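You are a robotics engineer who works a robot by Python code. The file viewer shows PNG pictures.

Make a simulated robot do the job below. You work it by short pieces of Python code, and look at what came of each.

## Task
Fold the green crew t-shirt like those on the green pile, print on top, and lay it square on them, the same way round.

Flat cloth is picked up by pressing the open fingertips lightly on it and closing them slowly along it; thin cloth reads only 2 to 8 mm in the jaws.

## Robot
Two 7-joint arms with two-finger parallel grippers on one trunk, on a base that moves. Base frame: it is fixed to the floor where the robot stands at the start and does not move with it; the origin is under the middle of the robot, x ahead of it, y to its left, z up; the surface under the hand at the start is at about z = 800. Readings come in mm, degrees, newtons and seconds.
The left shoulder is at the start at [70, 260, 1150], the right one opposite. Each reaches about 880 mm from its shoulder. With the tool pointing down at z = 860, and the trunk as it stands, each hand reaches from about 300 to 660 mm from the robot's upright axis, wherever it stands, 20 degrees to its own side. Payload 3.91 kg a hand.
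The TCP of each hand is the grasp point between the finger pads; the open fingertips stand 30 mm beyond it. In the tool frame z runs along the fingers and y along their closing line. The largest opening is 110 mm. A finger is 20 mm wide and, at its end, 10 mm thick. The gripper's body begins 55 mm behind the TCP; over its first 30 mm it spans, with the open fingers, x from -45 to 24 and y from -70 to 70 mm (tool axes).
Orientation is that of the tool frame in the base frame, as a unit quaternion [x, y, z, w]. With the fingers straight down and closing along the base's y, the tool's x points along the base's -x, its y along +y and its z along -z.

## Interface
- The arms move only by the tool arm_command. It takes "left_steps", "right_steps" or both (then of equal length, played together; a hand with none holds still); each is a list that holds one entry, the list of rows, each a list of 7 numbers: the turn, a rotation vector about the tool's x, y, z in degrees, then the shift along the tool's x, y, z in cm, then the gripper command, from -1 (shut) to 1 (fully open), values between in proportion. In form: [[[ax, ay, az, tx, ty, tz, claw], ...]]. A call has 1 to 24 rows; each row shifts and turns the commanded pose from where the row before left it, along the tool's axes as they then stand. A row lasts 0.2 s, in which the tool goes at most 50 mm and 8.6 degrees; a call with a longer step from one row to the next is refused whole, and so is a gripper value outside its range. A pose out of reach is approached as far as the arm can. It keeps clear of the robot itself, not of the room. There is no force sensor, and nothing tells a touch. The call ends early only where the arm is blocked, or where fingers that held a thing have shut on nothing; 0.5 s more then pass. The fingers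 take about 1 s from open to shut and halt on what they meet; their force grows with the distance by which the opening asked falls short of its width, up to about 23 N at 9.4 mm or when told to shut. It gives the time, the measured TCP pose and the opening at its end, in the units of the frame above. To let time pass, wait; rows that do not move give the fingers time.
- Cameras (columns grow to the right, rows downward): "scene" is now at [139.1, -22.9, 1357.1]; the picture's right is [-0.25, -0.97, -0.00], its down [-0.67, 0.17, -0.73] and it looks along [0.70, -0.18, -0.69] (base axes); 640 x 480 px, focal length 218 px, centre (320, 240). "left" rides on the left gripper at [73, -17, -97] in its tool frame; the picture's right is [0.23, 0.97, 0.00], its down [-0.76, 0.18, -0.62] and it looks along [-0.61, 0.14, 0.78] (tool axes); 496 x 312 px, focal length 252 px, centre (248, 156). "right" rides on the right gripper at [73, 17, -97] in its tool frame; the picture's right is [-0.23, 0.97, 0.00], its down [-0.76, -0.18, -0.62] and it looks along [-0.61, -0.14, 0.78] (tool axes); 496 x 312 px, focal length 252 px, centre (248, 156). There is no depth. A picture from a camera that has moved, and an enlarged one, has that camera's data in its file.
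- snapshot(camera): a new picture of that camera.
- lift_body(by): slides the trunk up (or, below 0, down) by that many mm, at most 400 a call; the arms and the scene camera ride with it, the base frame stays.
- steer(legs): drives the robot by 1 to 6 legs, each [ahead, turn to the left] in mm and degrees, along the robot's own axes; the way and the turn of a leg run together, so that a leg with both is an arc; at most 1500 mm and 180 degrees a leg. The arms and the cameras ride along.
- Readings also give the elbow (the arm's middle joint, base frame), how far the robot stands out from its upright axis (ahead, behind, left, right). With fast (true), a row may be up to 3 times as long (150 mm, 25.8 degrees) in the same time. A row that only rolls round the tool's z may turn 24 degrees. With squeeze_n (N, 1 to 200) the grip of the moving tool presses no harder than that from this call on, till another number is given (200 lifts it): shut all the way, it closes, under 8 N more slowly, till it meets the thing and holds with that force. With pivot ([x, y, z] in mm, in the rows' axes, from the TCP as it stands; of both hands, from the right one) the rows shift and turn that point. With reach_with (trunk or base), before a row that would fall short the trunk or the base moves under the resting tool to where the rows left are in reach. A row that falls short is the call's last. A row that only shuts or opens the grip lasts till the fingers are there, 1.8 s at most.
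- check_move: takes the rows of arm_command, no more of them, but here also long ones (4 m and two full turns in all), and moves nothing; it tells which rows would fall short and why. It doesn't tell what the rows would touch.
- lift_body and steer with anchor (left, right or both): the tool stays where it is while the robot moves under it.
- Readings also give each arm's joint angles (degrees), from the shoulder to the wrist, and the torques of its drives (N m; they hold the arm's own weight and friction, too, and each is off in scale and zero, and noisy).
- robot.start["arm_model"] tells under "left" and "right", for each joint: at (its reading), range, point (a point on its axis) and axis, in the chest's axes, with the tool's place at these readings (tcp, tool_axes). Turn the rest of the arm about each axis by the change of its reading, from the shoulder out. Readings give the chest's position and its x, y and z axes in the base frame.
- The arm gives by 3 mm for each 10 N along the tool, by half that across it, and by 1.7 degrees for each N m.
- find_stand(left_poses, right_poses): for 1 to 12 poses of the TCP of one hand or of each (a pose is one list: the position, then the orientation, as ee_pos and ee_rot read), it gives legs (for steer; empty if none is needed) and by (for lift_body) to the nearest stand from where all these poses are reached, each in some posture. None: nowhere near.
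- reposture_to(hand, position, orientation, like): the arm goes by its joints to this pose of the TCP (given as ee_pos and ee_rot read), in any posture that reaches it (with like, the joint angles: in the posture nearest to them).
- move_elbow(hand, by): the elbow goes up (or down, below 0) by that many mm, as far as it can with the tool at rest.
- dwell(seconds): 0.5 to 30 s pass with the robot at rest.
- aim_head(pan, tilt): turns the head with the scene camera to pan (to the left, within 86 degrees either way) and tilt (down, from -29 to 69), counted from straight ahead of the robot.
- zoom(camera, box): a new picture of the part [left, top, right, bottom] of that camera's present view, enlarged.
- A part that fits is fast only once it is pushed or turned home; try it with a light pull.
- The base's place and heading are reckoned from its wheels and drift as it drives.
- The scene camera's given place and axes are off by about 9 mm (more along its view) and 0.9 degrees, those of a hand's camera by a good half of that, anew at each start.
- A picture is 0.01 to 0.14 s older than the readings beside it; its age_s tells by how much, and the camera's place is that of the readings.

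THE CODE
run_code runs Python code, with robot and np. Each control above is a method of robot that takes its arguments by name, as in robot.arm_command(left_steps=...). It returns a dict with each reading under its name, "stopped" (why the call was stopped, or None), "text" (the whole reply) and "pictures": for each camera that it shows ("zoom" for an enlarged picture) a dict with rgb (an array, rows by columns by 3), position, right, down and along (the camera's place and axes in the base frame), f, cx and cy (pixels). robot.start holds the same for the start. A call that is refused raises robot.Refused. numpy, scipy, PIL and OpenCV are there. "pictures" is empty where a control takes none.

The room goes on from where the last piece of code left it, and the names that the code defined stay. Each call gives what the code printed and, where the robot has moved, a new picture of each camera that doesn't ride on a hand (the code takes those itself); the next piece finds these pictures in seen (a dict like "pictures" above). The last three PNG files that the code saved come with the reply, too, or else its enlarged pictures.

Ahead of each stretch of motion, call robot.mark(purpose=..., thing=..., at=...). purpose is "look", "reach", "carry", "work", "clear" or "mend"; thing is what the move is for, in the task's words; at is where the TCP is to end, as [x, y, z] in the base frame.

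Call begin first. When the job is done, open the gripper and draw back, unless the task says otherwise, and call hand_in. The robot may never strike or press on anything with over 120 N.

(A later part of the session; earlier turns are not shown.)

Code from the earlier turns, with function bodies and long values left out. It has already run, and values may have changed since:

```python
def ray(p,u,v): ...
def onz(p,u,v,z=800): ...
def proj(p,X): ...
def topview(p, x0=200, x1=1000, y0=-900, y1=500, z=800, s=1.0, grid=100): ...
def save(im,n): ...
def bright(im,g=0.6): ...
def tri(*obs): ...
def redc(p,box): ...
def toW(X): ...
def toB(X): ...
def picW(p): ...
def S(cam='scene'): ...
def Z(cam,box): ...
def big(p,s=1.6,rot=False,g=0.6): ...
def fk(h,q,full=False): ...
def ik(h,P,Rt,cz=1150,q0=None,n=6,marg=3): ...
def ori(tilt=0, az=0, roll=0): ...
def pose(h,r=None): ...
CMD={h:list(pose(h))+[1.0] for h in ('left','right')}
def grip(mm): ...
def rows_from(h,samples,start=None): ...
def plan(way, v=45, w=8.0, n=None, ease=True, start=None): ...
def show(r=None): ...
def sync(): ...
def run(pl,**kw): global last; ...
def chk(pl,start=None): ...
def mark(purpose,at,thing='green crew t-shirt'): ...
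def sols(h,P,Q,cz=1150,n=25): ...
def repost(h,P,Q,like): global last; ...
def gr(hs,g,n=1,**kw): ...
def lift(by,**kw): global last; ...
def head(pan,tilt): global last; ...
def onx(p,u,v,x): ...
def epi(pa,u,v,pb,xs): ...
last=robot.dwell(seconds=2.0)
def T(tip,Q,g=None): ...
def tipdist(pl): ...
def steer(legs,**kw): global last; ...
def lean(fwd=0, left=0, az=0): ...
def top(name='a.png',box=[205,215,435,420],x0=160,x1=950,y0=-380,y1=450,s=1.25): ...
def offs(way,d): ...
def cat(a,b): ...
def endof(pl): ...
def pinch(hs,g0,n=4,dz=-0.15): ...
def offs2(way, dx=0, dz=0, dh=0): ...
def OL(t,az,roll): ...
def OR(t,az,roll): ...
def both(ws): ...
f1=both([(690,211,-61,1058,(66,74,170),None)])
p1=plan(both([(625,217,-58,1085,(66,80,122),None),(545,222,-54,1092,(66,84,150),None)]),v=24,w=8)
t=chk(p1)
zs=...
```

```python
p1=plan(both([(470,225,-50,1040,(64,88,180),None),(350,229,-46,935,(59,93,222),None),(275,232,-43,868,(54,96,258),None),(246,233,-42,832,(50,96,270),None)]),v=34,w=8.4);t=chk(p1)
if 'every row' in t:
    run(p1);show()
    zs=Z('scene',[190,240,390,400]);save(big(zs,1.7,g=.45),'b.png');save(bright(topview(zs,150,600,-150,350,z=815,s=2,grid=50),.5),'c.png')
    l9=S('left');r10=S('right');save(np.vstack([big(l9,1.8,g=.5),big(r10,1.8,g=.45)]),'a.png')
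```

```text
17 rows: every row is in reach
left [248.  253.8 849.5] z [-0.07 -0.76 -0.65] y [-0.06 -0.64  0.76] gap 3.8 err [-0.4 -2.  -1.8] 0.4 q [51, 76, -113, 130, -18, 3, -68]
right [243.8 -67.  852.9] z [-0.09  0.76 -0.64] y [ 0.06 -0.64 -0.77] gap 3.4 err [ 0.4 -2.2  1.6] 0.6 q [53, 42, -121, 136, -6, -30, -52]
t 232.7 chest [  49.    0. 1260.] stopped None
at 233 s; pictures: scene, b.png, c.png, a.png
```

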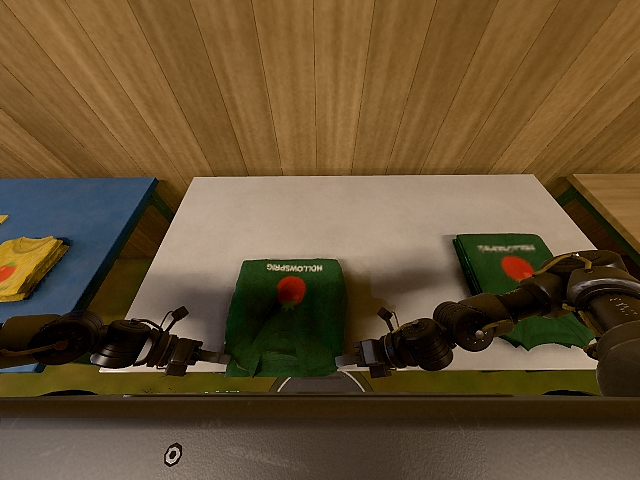

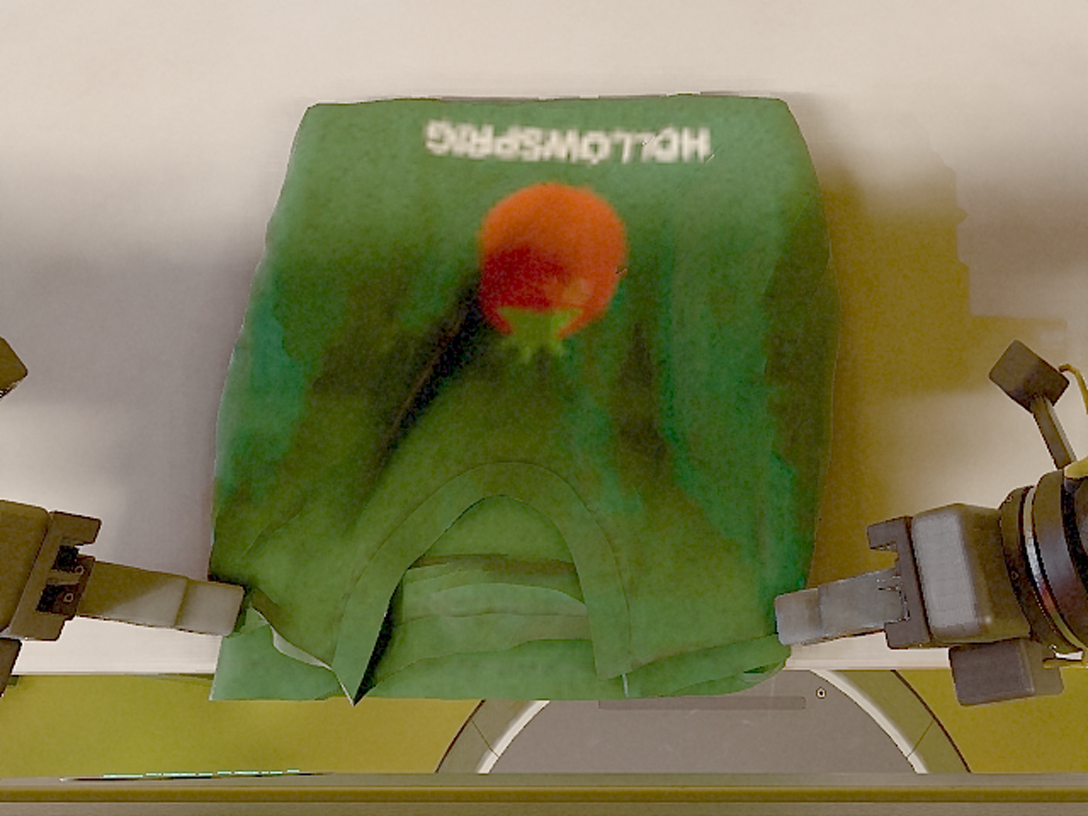

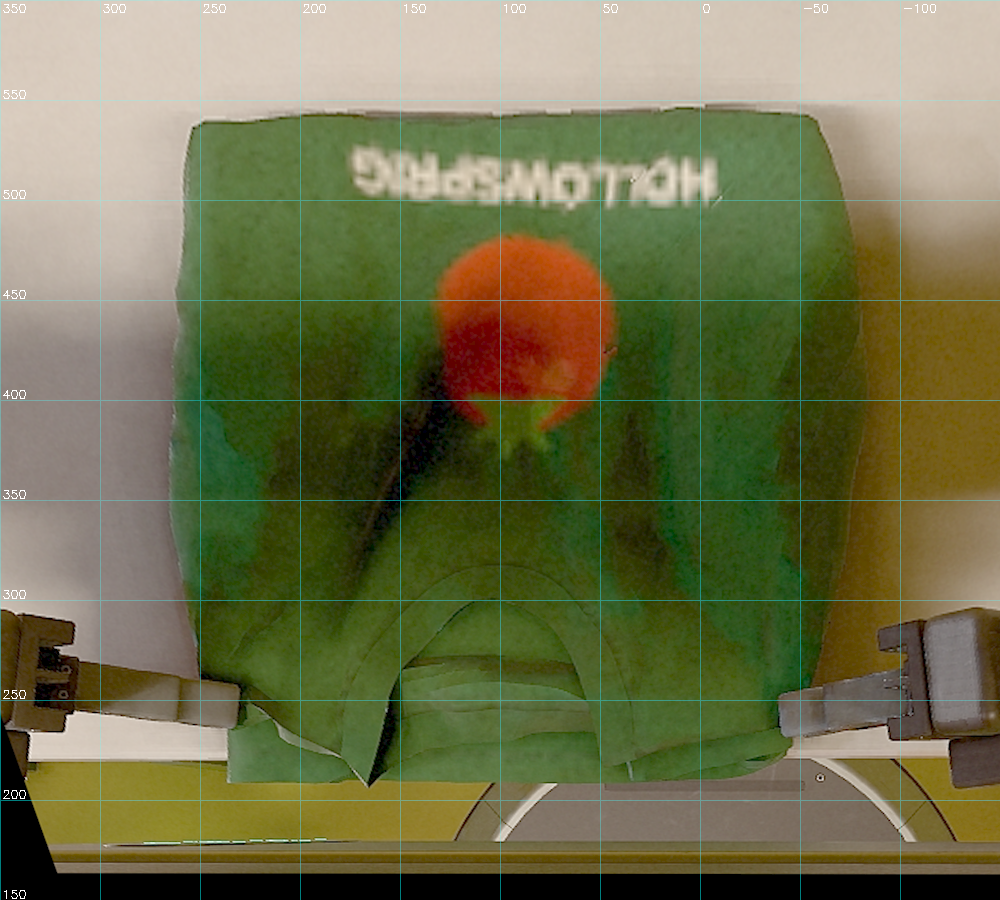

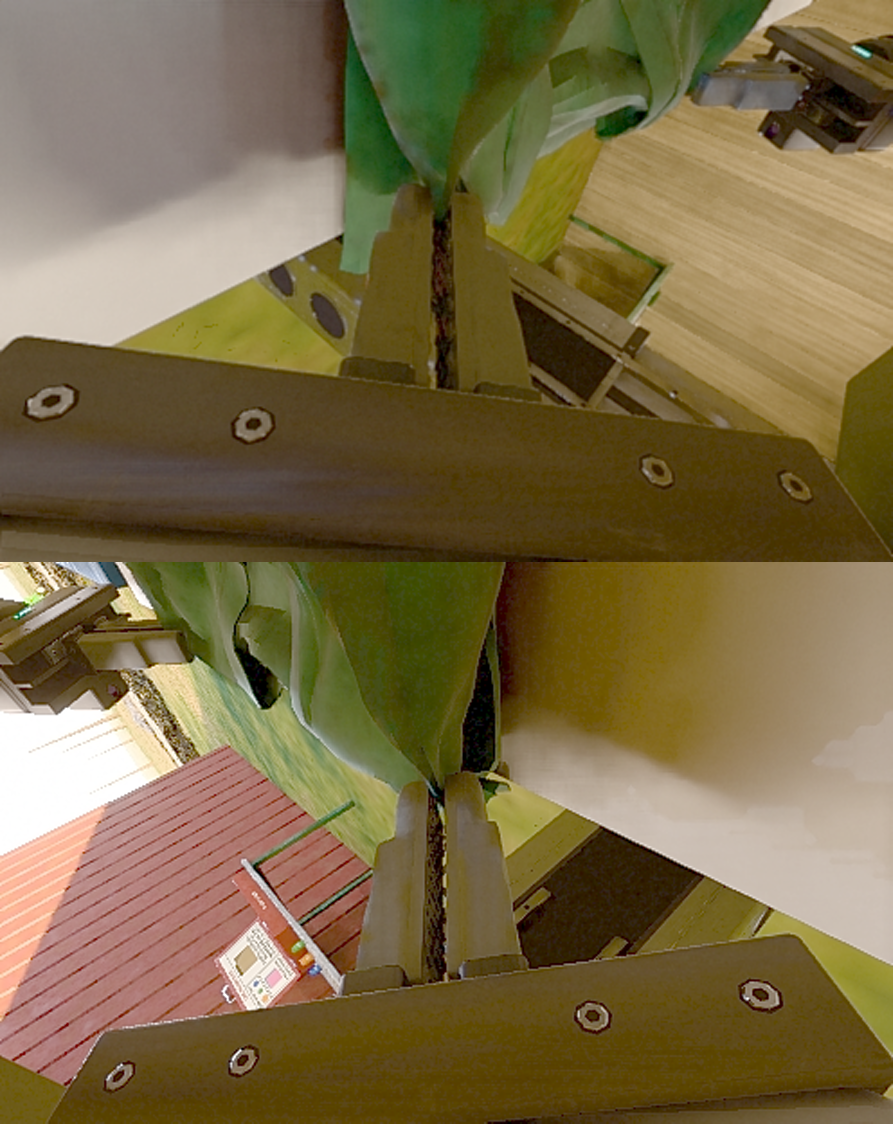

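```python
ws=[(350,229,-46,935,(59,93,228),None),(540,222,-56,1085,(66,84,185),None),(700,222,-68,975,(60,60,190),None),(815,222,-76,872,(44,30,188),None),(838,222,-78,822,(36,20,180),None)]
p1=plan(both(ws),v=38,w=8.4);t=chk(p1)
if 'every row' in t:
    mark('mend',[822,228,846])
    run(p1);show()
    za=top('b.png',box=[195,165,435,400],y1=500,y0=-300)
    zs=Z('scene',[245,175,365,275]);save(big(zs,1.7,g=.45),'a.png')
```

```text
25 rows: every row is in reach
left [821.4 228.7 846.4] z [ 0.56 -0.2  -0.81] y [0.34 0.94 0.  ] gap 3.8 err [-0.   0.6  0.1] 0.3 q [70, 20, -88, 43, -36, -8, 86]
right [817.3 -84.4 845.8] z [ 0.55  0.2  -0.81] y [-0.34  0.94  0.  ] gap 3.9 err [ 0.9 -0.3 -0.5] 0.2 q [73, 2, -101, 35, -35, -9, 102]
t 240.8 chest [  49.    0. 1260.] stopped None
at 241 s; pictures: scene, b.png, a.png
```

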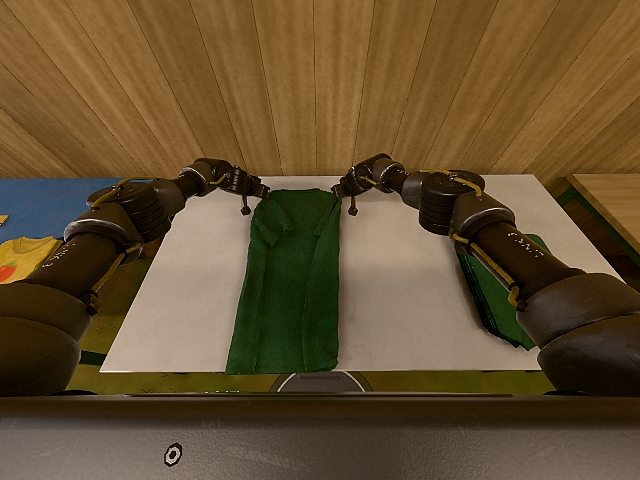

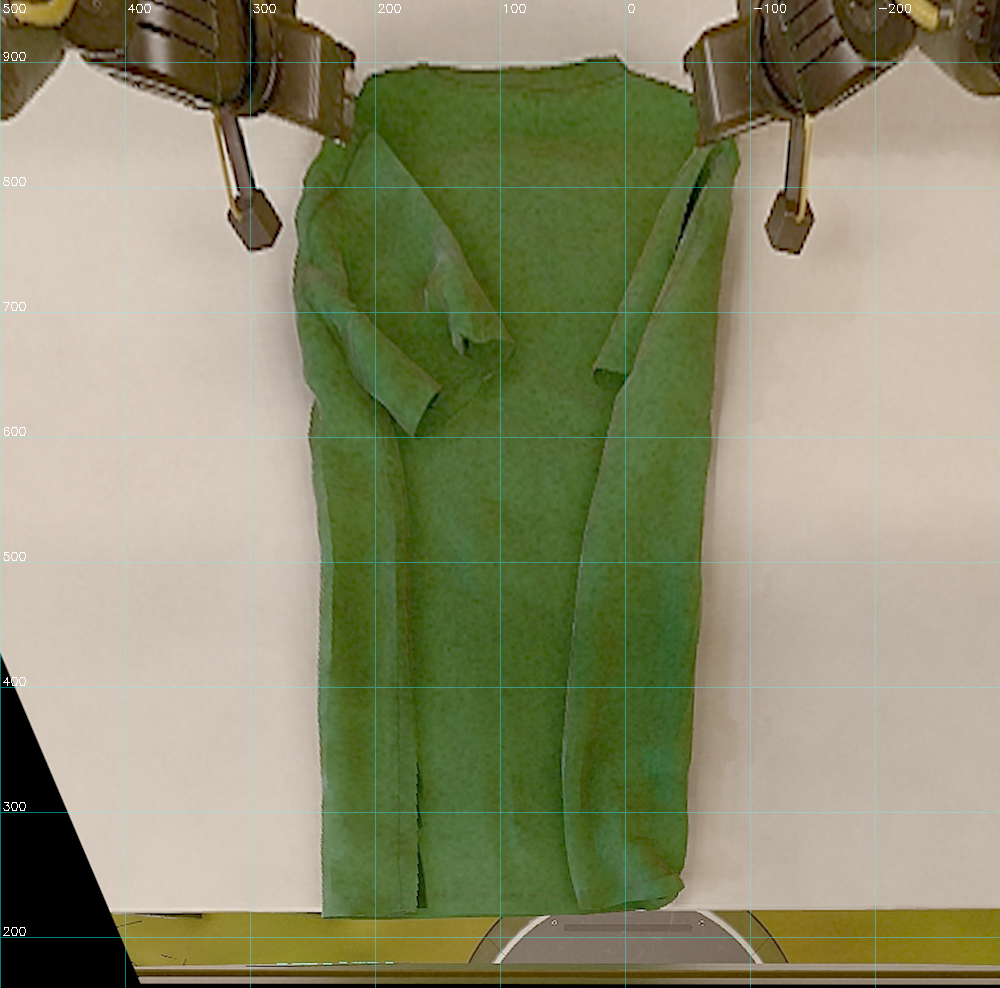

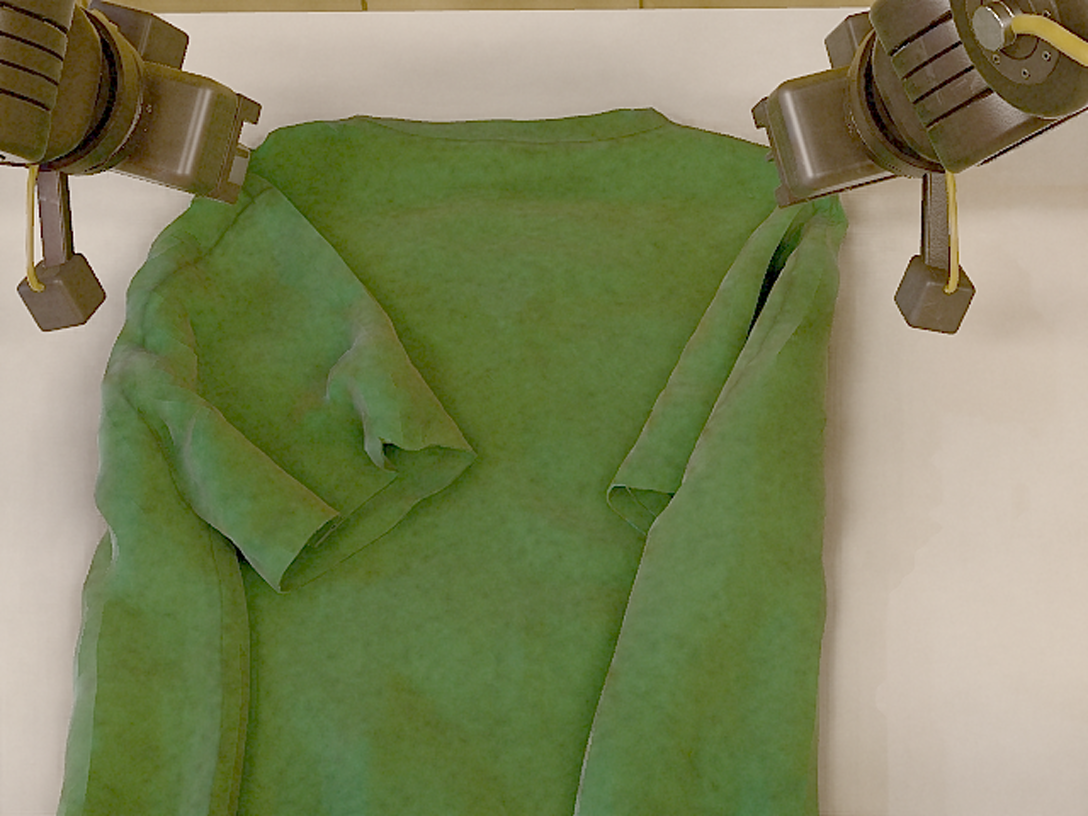

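```python
def opn(hs,g,dz=0.3):
    run({h:[(CMD[h][0]+[0,0,dz*k],CMD[h][1],grip(gg)) for k,gg in ((1,g*.5),(2,g),(3,g))] for h in hs})
run(plan(both([(838,224,-80,813,(35,20,180),None)]),v=12))
opn(['left','right'],36)
mark('reach',[655,15,835])
pl=plan({'left':[T([820,228,860],OL(35,20,180),grip(36)),T([640,30,868],OL(30,24,180),grip(32))],
         'right':[T([815,-86,860],OR(35,20,180),grip(36)),T([690,-150,890],OR(32,30,180),grip(40))]},v=40)
t=chk(pl)
if 'every row' in t:
    run(pl);show()
    za=top('b.png',box=[195,165,435,400],y1=500,y0=-300)
    l9=S('left');save(big(l9,2,g=.45),'a.png')
```

```text
10 rows: every row is in reach
left [627.   36.5 893.3] z [ 0.46 -0.21 -0.87] y [ 0.41  0.91 -0.  ] gap 32.9 err [ 0.7  0.4 -0.7] 0.1 q [71, 15, -88, 92, -64, -40, 130]
right [ 677.8 -158.3  915.5] z [ 0.45  0.27 -0.85] y [-0.5   0.86  0.01] gap 38.7 err [ 1.6 -0.4  0.1] 0.4 q [82, 32, -100, 93, -46, -22, 113]
t 245.4 chest [  49.    0. 1260.] stopped None
at 245 s; pictures: scene, b.png, a.png
```

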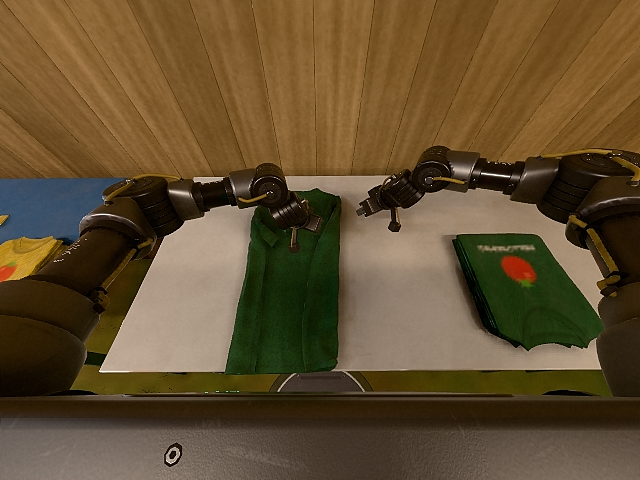

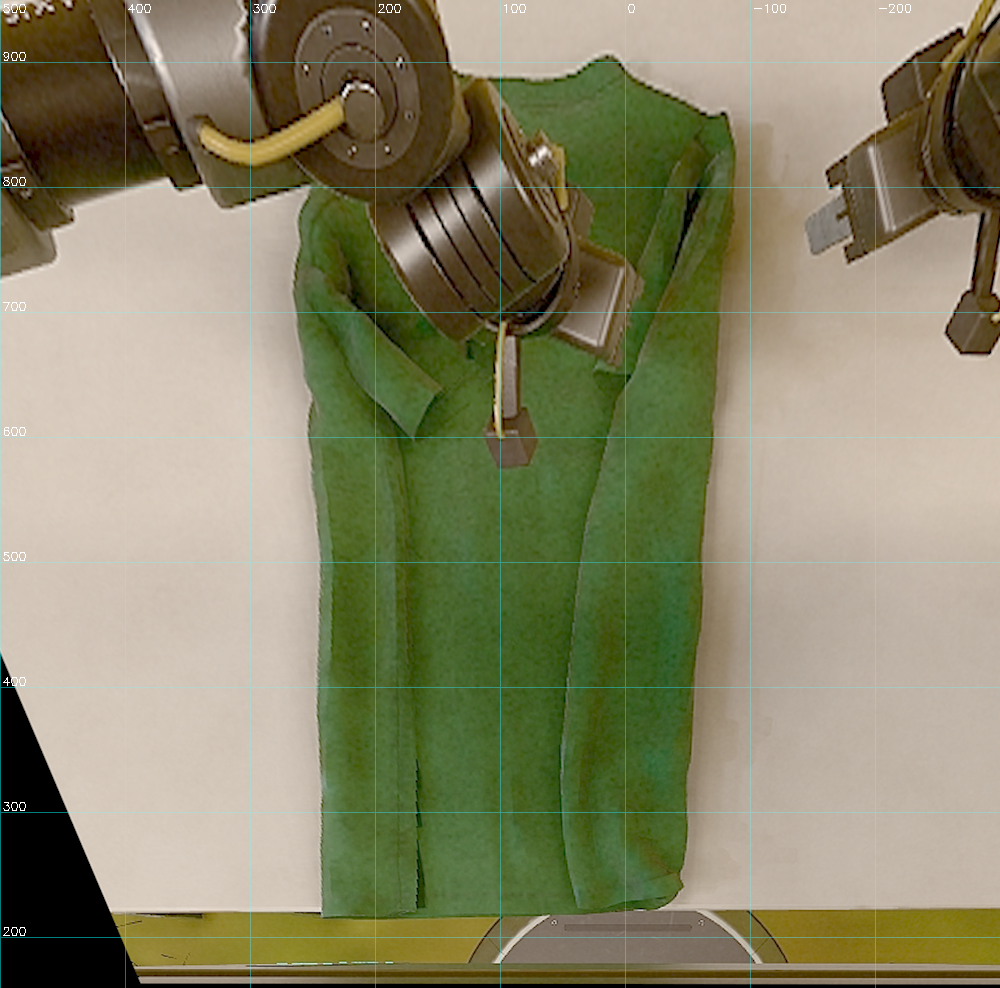

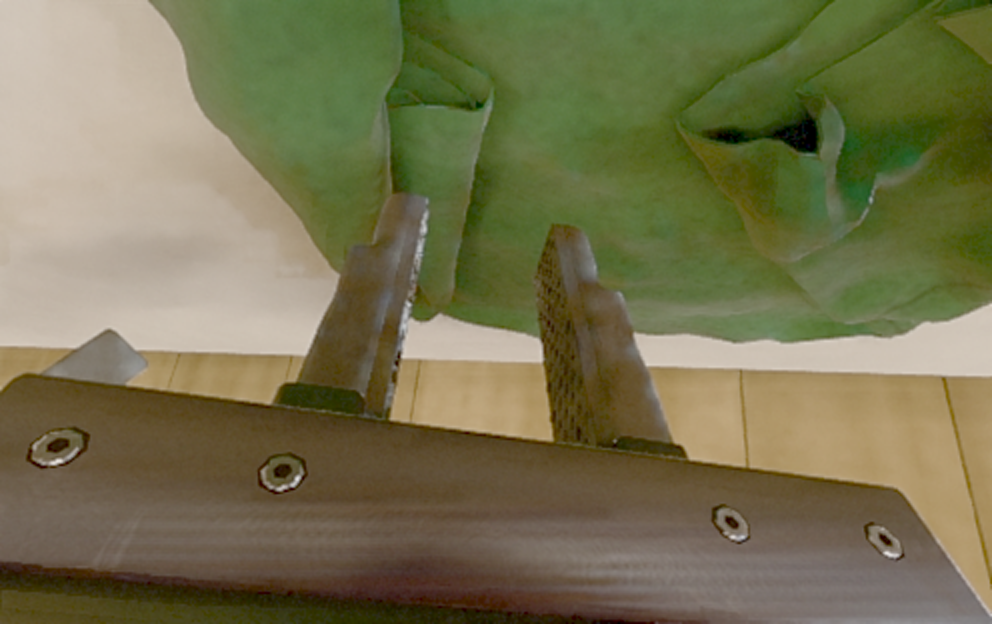

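```python
c0,e_=tri((zs,608/1.7,490/1.7),(l9,493/2,92/2));print(c0,e_)
print('flap edge',tri((zs,675/1.7,495/1.7),(l9,388/2,105/2)))
c1=onz(l9,465/2,220/2,c0[2]);print(c1.round())
print('left cuff',tri((zs,476/1.7,457/1.7),(l9,679/2,123/2)))
e=(c1-c0)/np.linalg.norm(c1-c0);nin=np.array([e[1],-e[0],0]);az=np.degrees(np.arctan2(e[1],e[0]));print(az,nin)
Qk=ori(24,az,180);C=c0+e*22+nin*6;C[2]=809.5;print(C)
pl=plan({'left':[T(C-Qk.apply([0,0,28]),Qk,grip(30)),T(C,Qk,grip(30))]},v=22)
t=chk(pl)
if 'every row' in t and max(e_)<6:
    run(pl);l8=S('left');pinch(['left'],30,3);show();l10=S('left')
    save(np.vstack([big(l8,1.8,g=.5),big(l10,1.8,g=.5)]),'a.png')
```

```text
[641.8  24.  812.5] [3.1, 3.1]
flap edge (array([627.8,  -5. , 828.6]), [2.5, 2.5])
[713.  -7. 812.]
left cuff (array([677.2,  86.5, 794.7]), [0.9, 0.9])
-23.881928821249357 [-0.40485321 -0.91438169  0.        ]
[659.48727797   9.60693924 809.5       ]
4 rows: every row is in reach
left [649.1  13.7 836.7] z [ 0.37 -0.16 -0.91] y [0.41 0.91 0.  ] gap 3.6 err [ 0.8 -0.9 -0.2] 0.2 q [68, 8, -89, 73, -60, -34, 120]
right [ 677.4 -159.1  915.6] z [ 0.45  0.27 -0.85] y [-0.5   0.86  0.01] gap 38.7 err [ 1.2 -1.1  0.2] 0.4 q [82, 32, -100, 93, -46, -22, 113]
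t 249.1 chest [  49.   -0. 1260.] stopped None
at 249 s; pictures: scene, a.png
```

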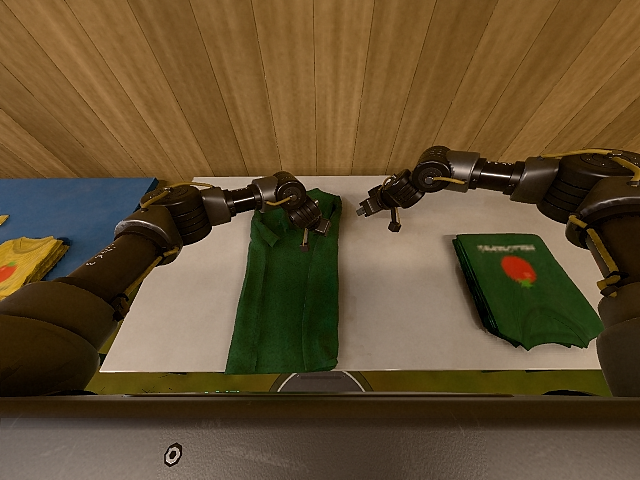

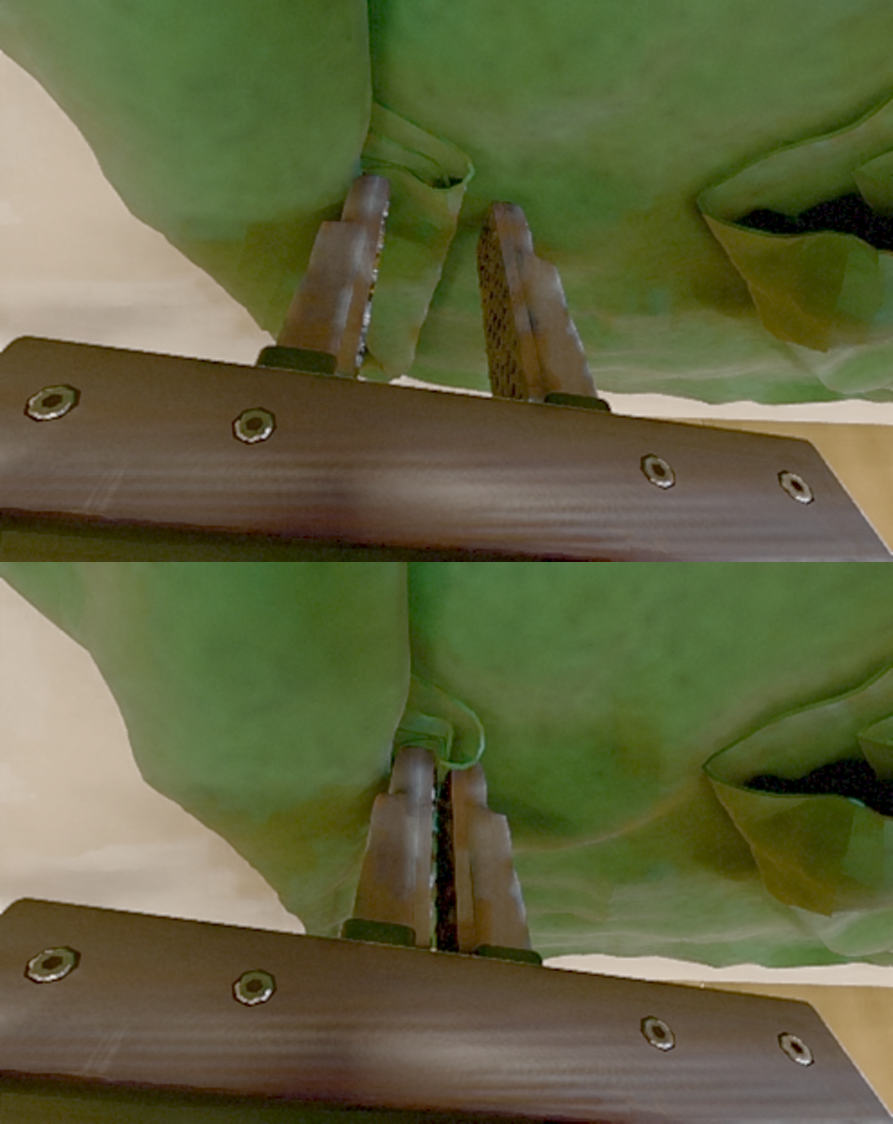

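```python
Qk=CMD['left'][1]
run(plan({'left':[T([672,28,826],Qk),T([682,42,816],ori(24,az-8,180))]},v=16))
opn(['left'],28)
Ql=ori(15,28,180)
pl=plan({'left':[T([676,48,858],ori(22,-20,180),grip(34)),T([672,92,862],Ql,grip(40))]},v=30)
t=chk(pl)
if 'every row' in t:
    run(pl);show();l9=S('left');save(big(l9,2,g=.45),'a.png');r10=S('right');save(big(r10,2,g=.45),'b.png')
```

```text
9 rows: left hand would fall short: row 9 (row 9: joint 5, 7 at its end (1 is at the shoulder); short by 3.0 mm and 3.0 degrees; another posture of the arm reaches the last pose; with reach_with the robot looks for a place from which the rows are in reach)
at 256 s; pictures: scene
```

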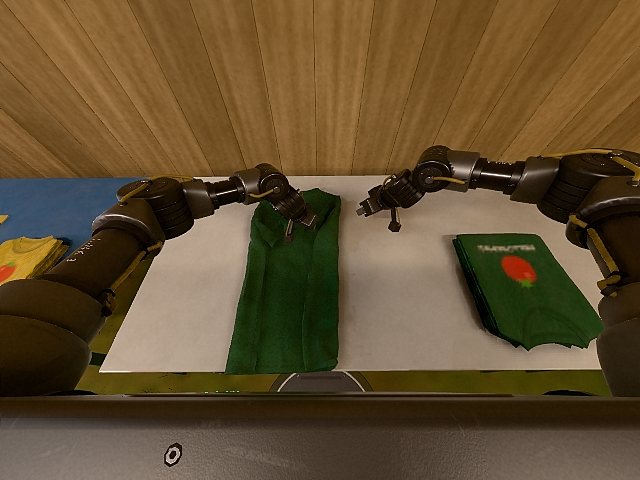

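```python
Ql=ori(20,14,180);mark('reach',[690,100,838])
pl=plan({'left':[T([676,48,858],ori(22,-20,180),grip(34)),T([672,92,862],Ql,grip(40))]},v=30)
t=chk(pl)
if 'every row' in t:
    run(pl);show();l9=S('left');save(big(l9,2,g=.45),'a.png');r10=S('right');save(big(r10,2,g=.45),'b.png')
```

```text
7 rows: every row is in reach
left [663.   89.8 889.7] z [ 0.33  0.08 -0.94] y [-0.24  0.97 -0.  ] gap 40.9 err [ 0.9  0.2 -0.5] 0.2 q [77, 8, -91, 74, -79, -31, 167]
right [ 677.8 -158.9  915.2] z [ 0.45  0.27 -0.85] y [-0.5   0.86  0.01] gap 38.7 err [ 1.5 -0.9 -0.2] 0.4 q [82, 32, -100, 93, -46, -22, 113]
t 257.6 chest [  49.   -0. 1260.] stopped None
at 258 s; pictures: scene, a.png, b.png
```

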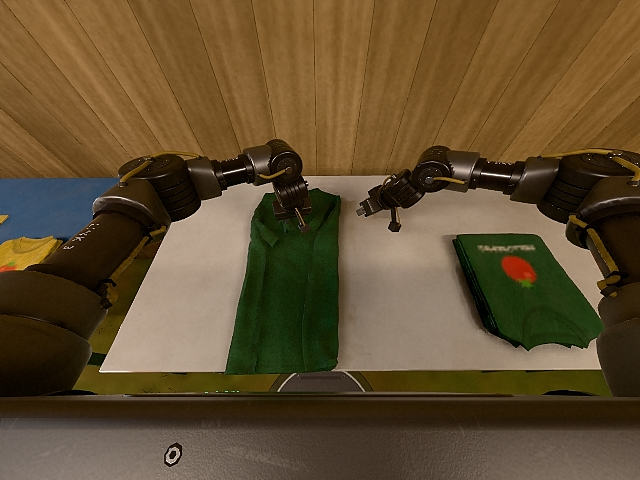

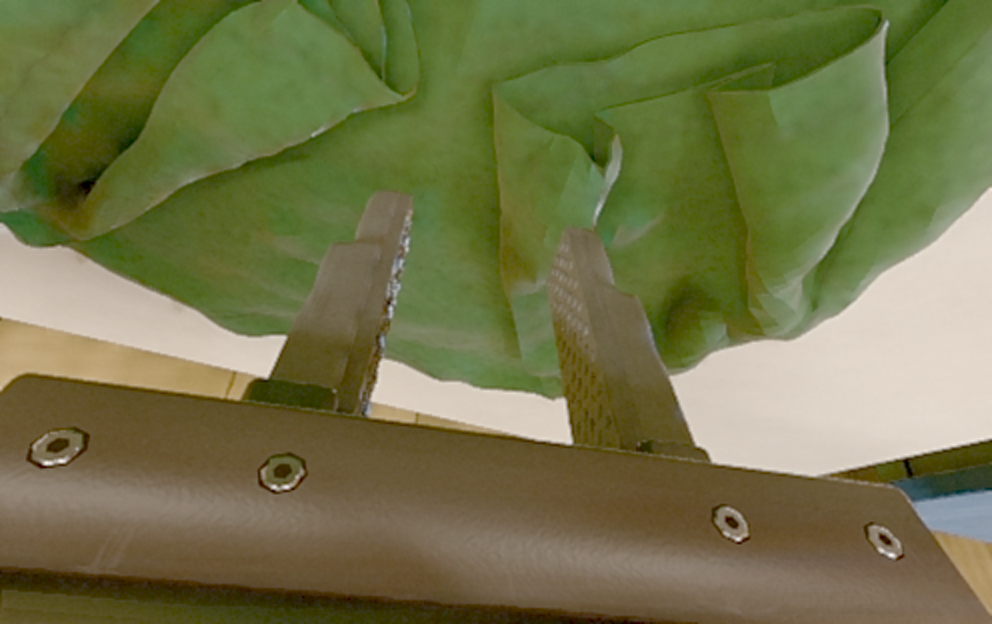

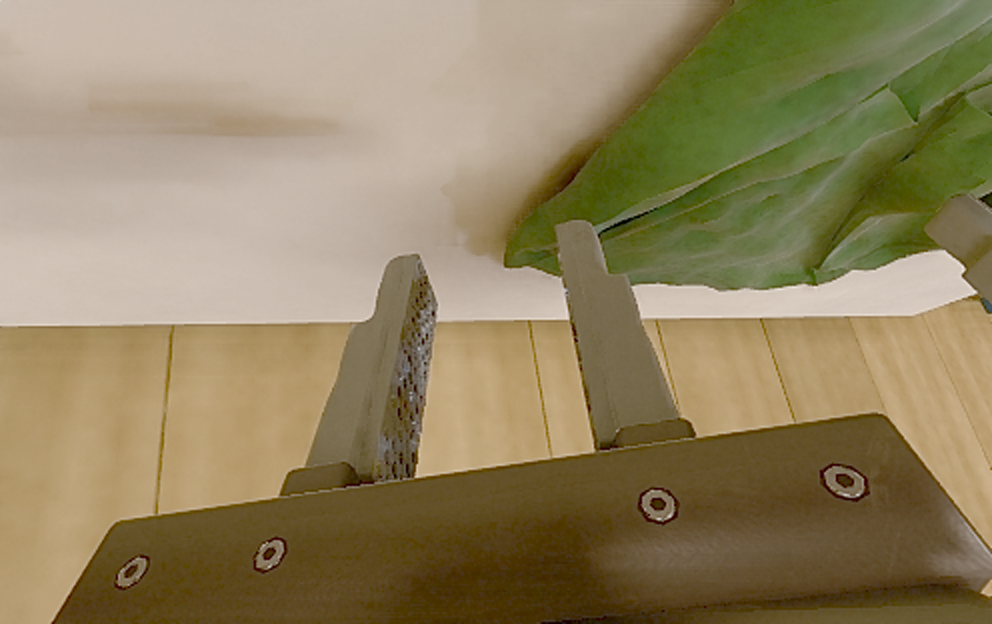

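```python
c0=onz(l9,495/2,88/2,807);c1=onz(l9,502/2,230/2,808);print(c0.round(),c1.round())
d0=onz(l9,412/2,93/2,812);d1=onz(l9,240/2,168/2,810);print('right cuff',d0.round(),d1.round())
e=(c1-c0);e[2]=0;e/=np.linalg.norm(e);nin=np.array([-e[1],e[0],0]);print(np.degrees(np.arctan2(e[1],e[0])))
C=c0+e*22+nin*7;C[2]=808;print(C)
pl=plan({'left':[T(C-Ql.apply([0,0,28]),Ql,grip(40)),T(C,Ql,grip(40))]},v=22)
t=chk(pl)
if 'every row' in t:
    run(pl);l8=S('left');pinch(['left'],40,3);show();l10=S('left')
    save(np.vstack([big(l8,1.8,g=.5),big(l10,1.8,g=.5)]),'a.png')
```

```text
[665.  83. 807.] [724. 116. 808.]
right cuff [676.  59. 812.] [745.   9. 810.]
29.124624348706103
[680.35085887  99.34267887 808.        ]
4 rows: every row is in reach
left [670.3  96.  835.6] z [ 0.33  0.08 -0.94] y [-0.24  0.97 -0.  ] gap 4.0 err [-0.1 -0.9 -0.6] 0.1 q [72, 8, -93, 66, -70, -32, 159]
right [ 677.4 -158.8  915.5] z [ 0.45  0.27 -0.85] y [-0.5   0.86  0.01] gap 38.7 err [ 1.2 -0.9  0.1] 0.4 q [82, 32, -100, 93, -46, -22, 113]
t 262.7 chest [  49.   -0. 1260.] stopped None
at 263 s; pictures: scene, a.png
```

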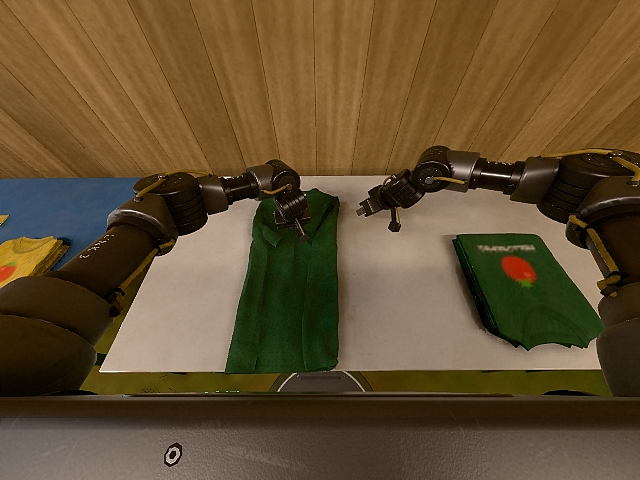

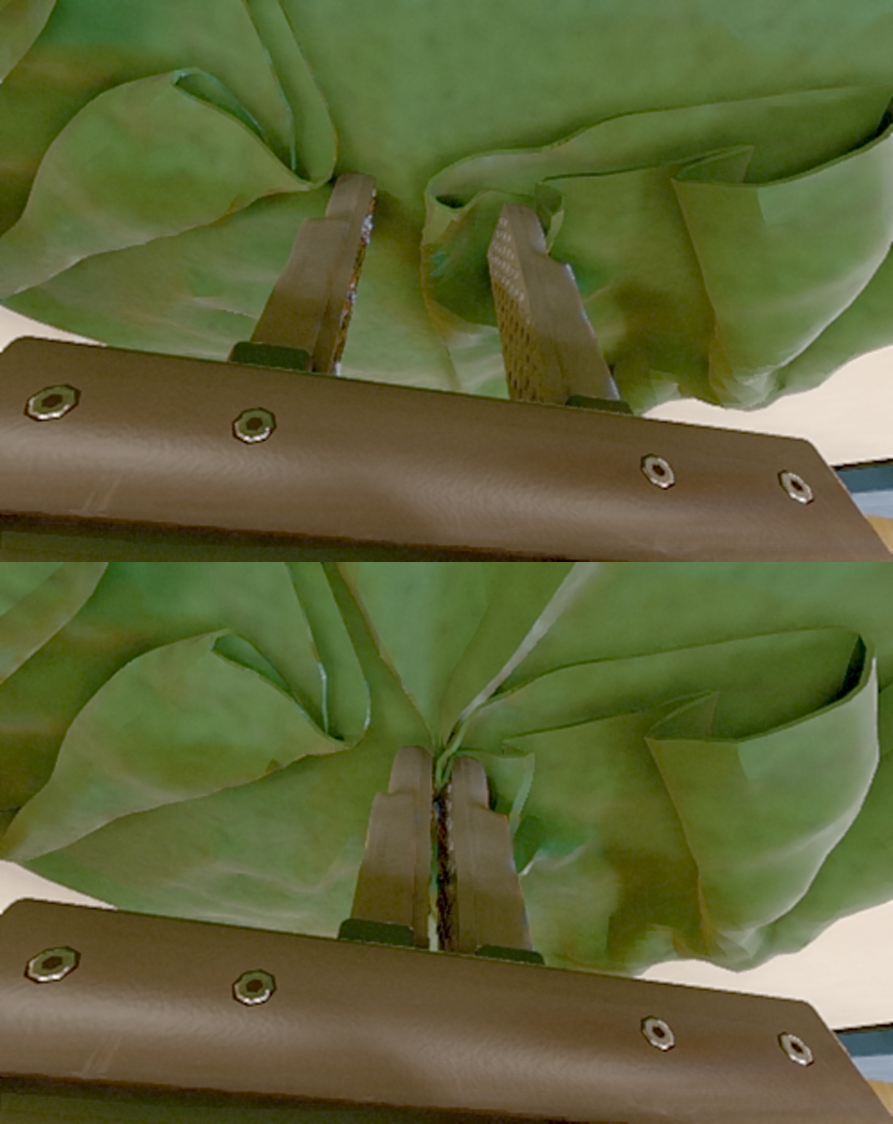

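```python
run(plan({'left':[T(C+[3,2,22],Ql)]},v=12));show();l10=S('left');save(big(l10,2,g=.5),'a.png')
zs=Z('scene',[245,175,365,275]);save(big(zs,1.6,g=.45),'b.png')
```

```text
left [673.6  97.9 857.4] z [ 0.33  0.08 -0.94] y [-0.24  0.97 -0.  ] gap 4.0 err [ 0.2 -0.9 -0.8] 0.1 q [74, 8, -92, 68, -73, -32, 160]
right [ 677.6 -158.9  915.5] z [ 0.45  0.27 -0.85] y [-0.5   0.86  0.01] gap 38.7 err [ 1.3 -1.   0.1] 0.4 q [82, 32, -100, 93, -46, -22, 113]
t 263.6 chest [  49.   -0. 1260.] stopped None
at 264 s; pictures: scene, a.png, b.png
```

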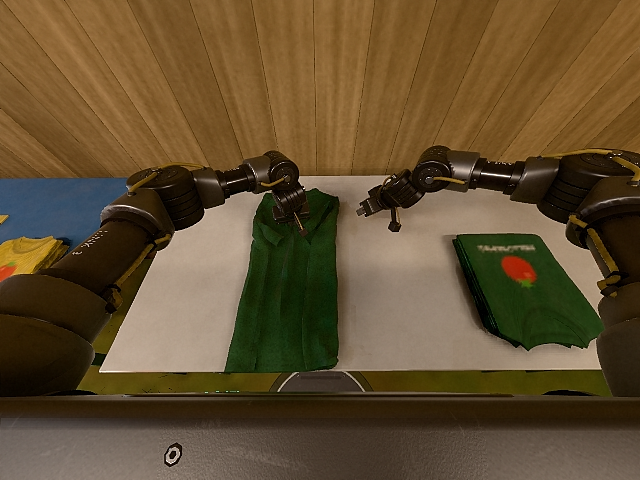

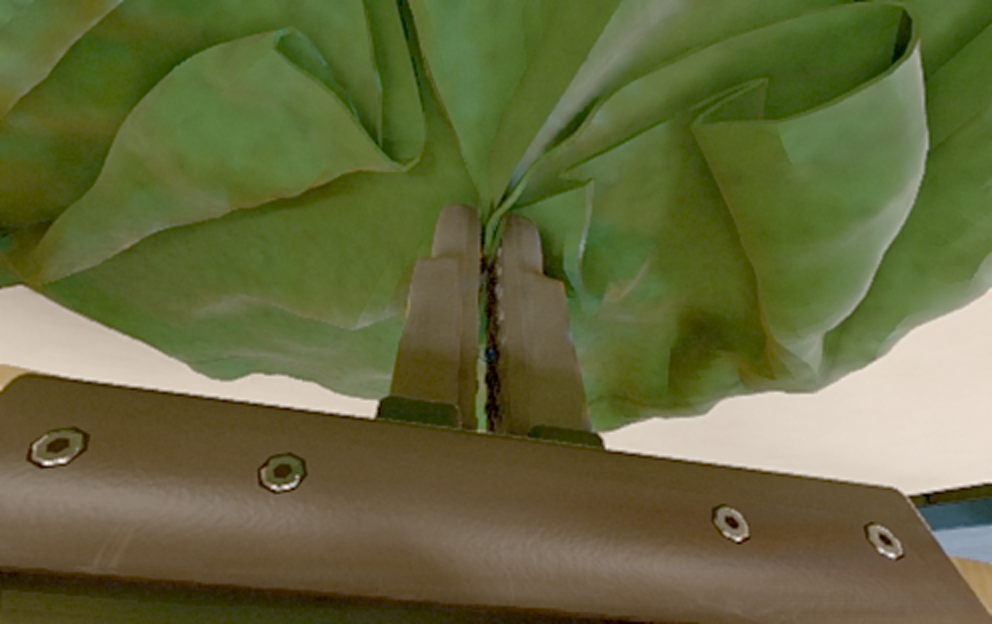

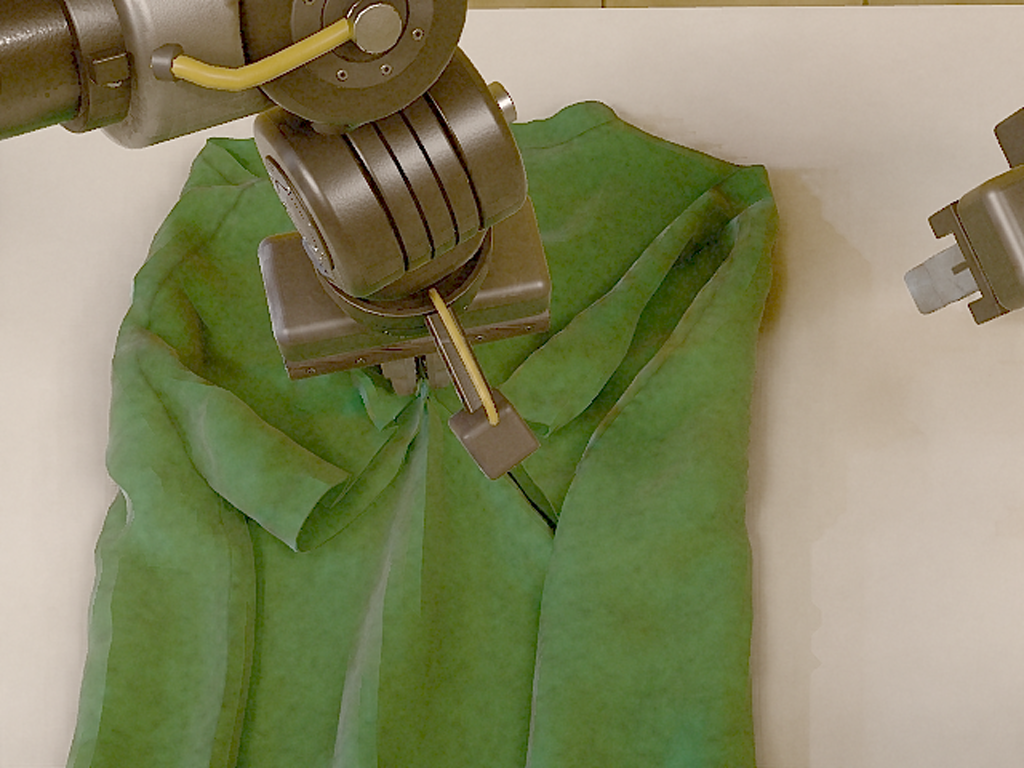

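```python
mark('mend',C+[0,0,30])
run(plan({'left':[T(C+[0,0,6],Ql)]},v=12));opn(['left'],44)
run(plan({'left':[T(C+[-8,0,45],Ql,grip(44))]},v=25));show()
l10=S('left');save(big(l10,2,g=.5),'a.png')
zs=Z('scene',[245,175,365,275]);save(big(zs,1.6,g=.45),'b.png')
```

```text
left [662.6  96.6 880.1] z [ 0.33  0.08 -0.94] y [-0.24  0.97 -0.  ] gap 44.1 err [ 0.3 -0.2 -1.1] 0.2 q [76, 9, -91, 74, -78, -31, 166]
right [ 677.8 -158.9  915.3] z [ 0.45  0.27 -0.85] y [-0.5   0.86  0.01] gap 38.7 err [ 1.5 -0.9 -0.1] 0.4 q [82, 32, -100, 93, -46, -22, 113]
t 267.4 chest [  49.   -0. 1259.] stopped None
at 267 s; pictures: scene, a.png, b.png
```

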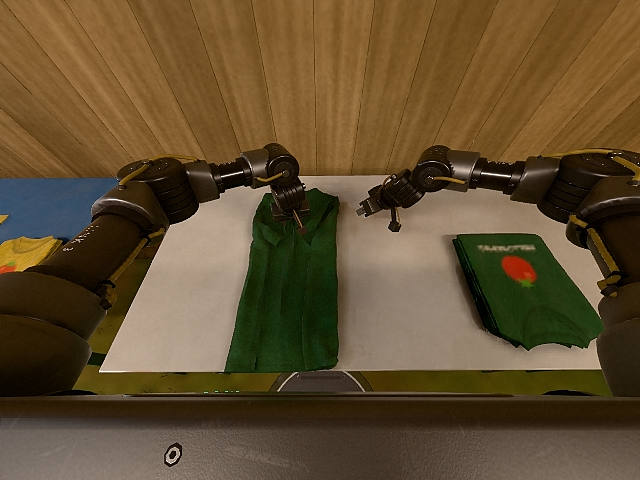

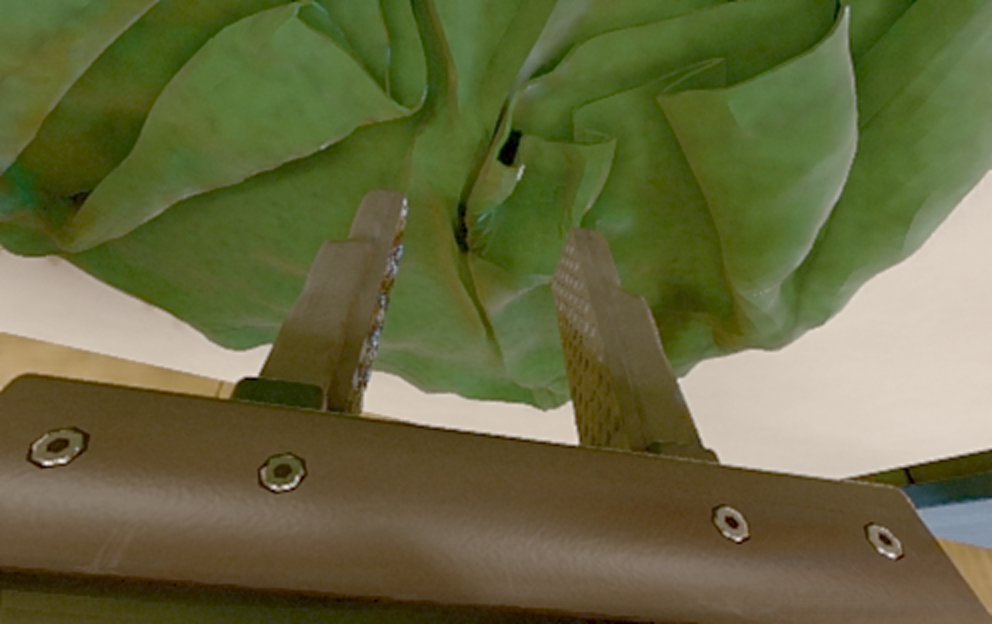

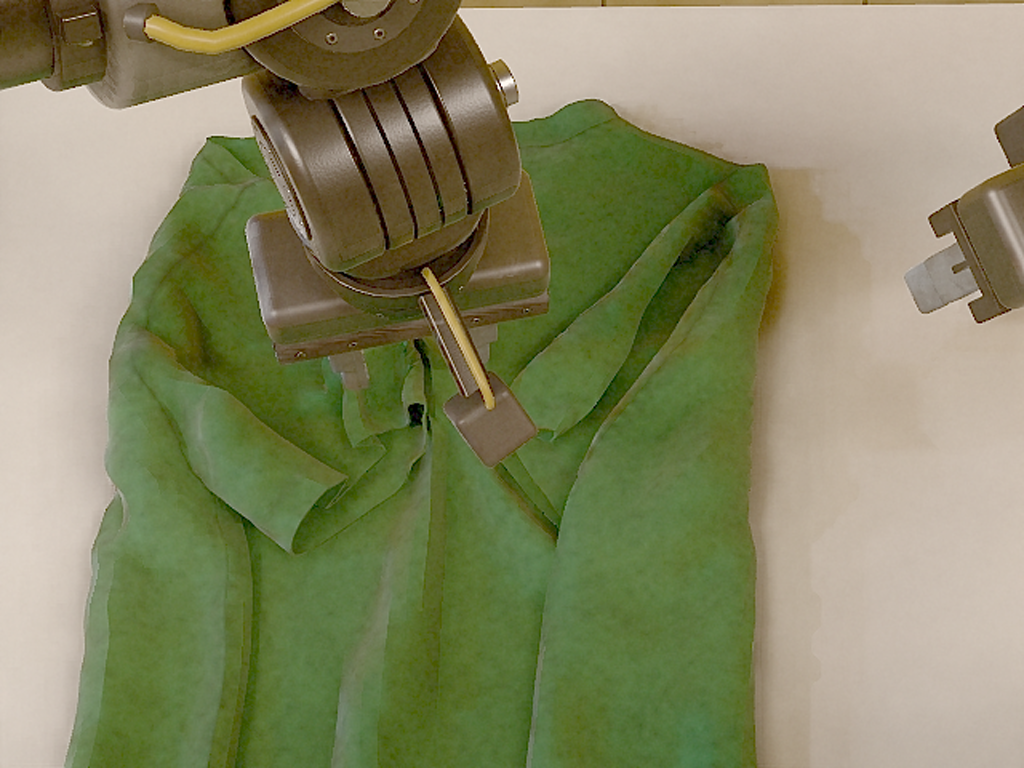

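```python
F,e_=tri((zs,352/1.6,447/1.6),(l10,615/2,143/2));print(F,e_)
print(tri((zs,385/1.6,443/1.6),(l10,574/2,108/2)),tri((zs,415/1.6,412/1.6),(l10,510/2,150/2)))
for a in [(470,215),(520,175),(590,200),(600,260)]: print(a,onz(l10,a[0]/2,a[1]/2,812).round())
```

```text
[655.3 130.4 808.7] [0.4, 0.4]
(array([653. , 112.8, 810.4]), [3.4, 3.4]) (array([676.2, 102. , 808.2]), [0.7, 0.7])
(470, 215) [708. 102. 812.]
(520, 175) [680. 109. 812.]
(590, 200) [678. 136. 812.]
(600, 260) [704. 160. 812.]
at 267 s; pictures: none, as the robot has not moved
```

```python
C=np.array([682,125,810.]);
pl=plan({'left':[T(C-Ql.apply([0,0,22]),Ql,grip(32)),T(C,Ql,grip(32))]},v=22)
run(pl);l8=S('left');pinch(['left'],32,3);show()
if last['left_finger_gap']>1: run(plan({'left':[T(C+[8,4,32],ori(20,10,180))]},v=16))
l10=S('left');save(np.vstack([big(l8,1.8,g=.5),big(l10,1.8,g=.5)]),'a.png')
```

```text
left [672.3 121.9 837.6] z [ 0.33  0.08 -0.94] y [-0.24  0.97 -0.  ] gap 2.5 err [ 0.3 -0.6 -0.6] 0.1 q [73, 12, -93, 69, -70, -32, 158]
right [ 677.7 -158.9  915.4] z [ 0.45  0.27 -0.85] y [-0.5   0.86  0.01] gap 38.7 err [ 1.4 -0.9 -0. ] 0.4 q [82, 32, -100, 93, -46, -22, 113]
t 271.2 chest [  49.   -0. 1259.] stopped None
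at 272 s; pictures: scene, a.png
```

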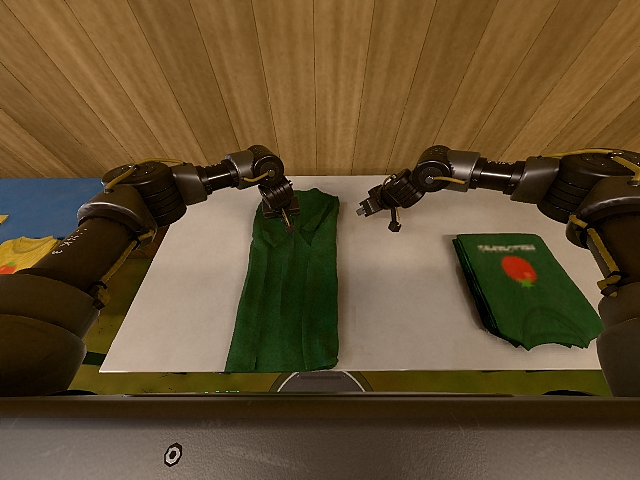

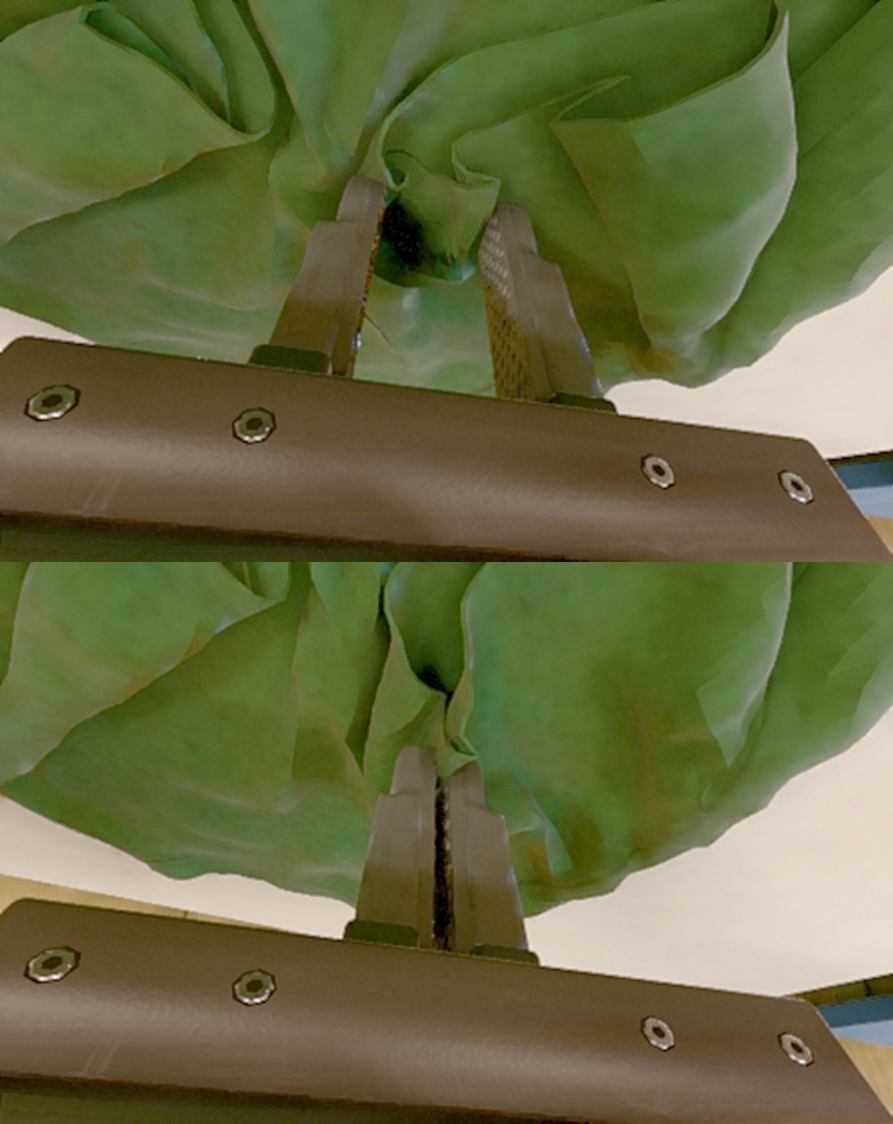

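```python
Qr=ori(20,-14,180);mark('reach',[683,45,838])
pl=plan({'left':[T([715,180,895],ori(24,-15,180)),T([735,232,935],ori(36,-50,200))],'right':[T([680,-60,885],ori(26,10,180),grip(38)),T([668,42,862],Qr,grip(38))]},v=36)
t=chk(pl)
if 'every row' in t:
    run(pl);show();r10=S('right');save(big(r10,2,g=.45),'a.png')
    zs=Z('scene',[235,165,365,275]);save(big(zs,1.6,g=.45),'b.png')
```

```text
11 rows: every row is in reach
left [724.  245.3 958.6] z [ 0.38 -0.45 -0.81] y [0.9 0.4 0.2] gap 2.5 err [ 0.3 -0.2 -0.7] 0.5 q [84, 41, -98, 80, -42, 4, 60]
right [658.7  43.6 890.2] z [ 0.32 -0.08 -0.94] y [ 0.24  0.97 -0.  ] gap 38.7 err [ 0.7 -0.9  0. ] 0.5 q [79, -14, -95, 49, -76, -26, 165]
t 275.1 chest [  49.    0. 1260.] stopped None
at 276 s; pictures: scene, a.png, b.png
```

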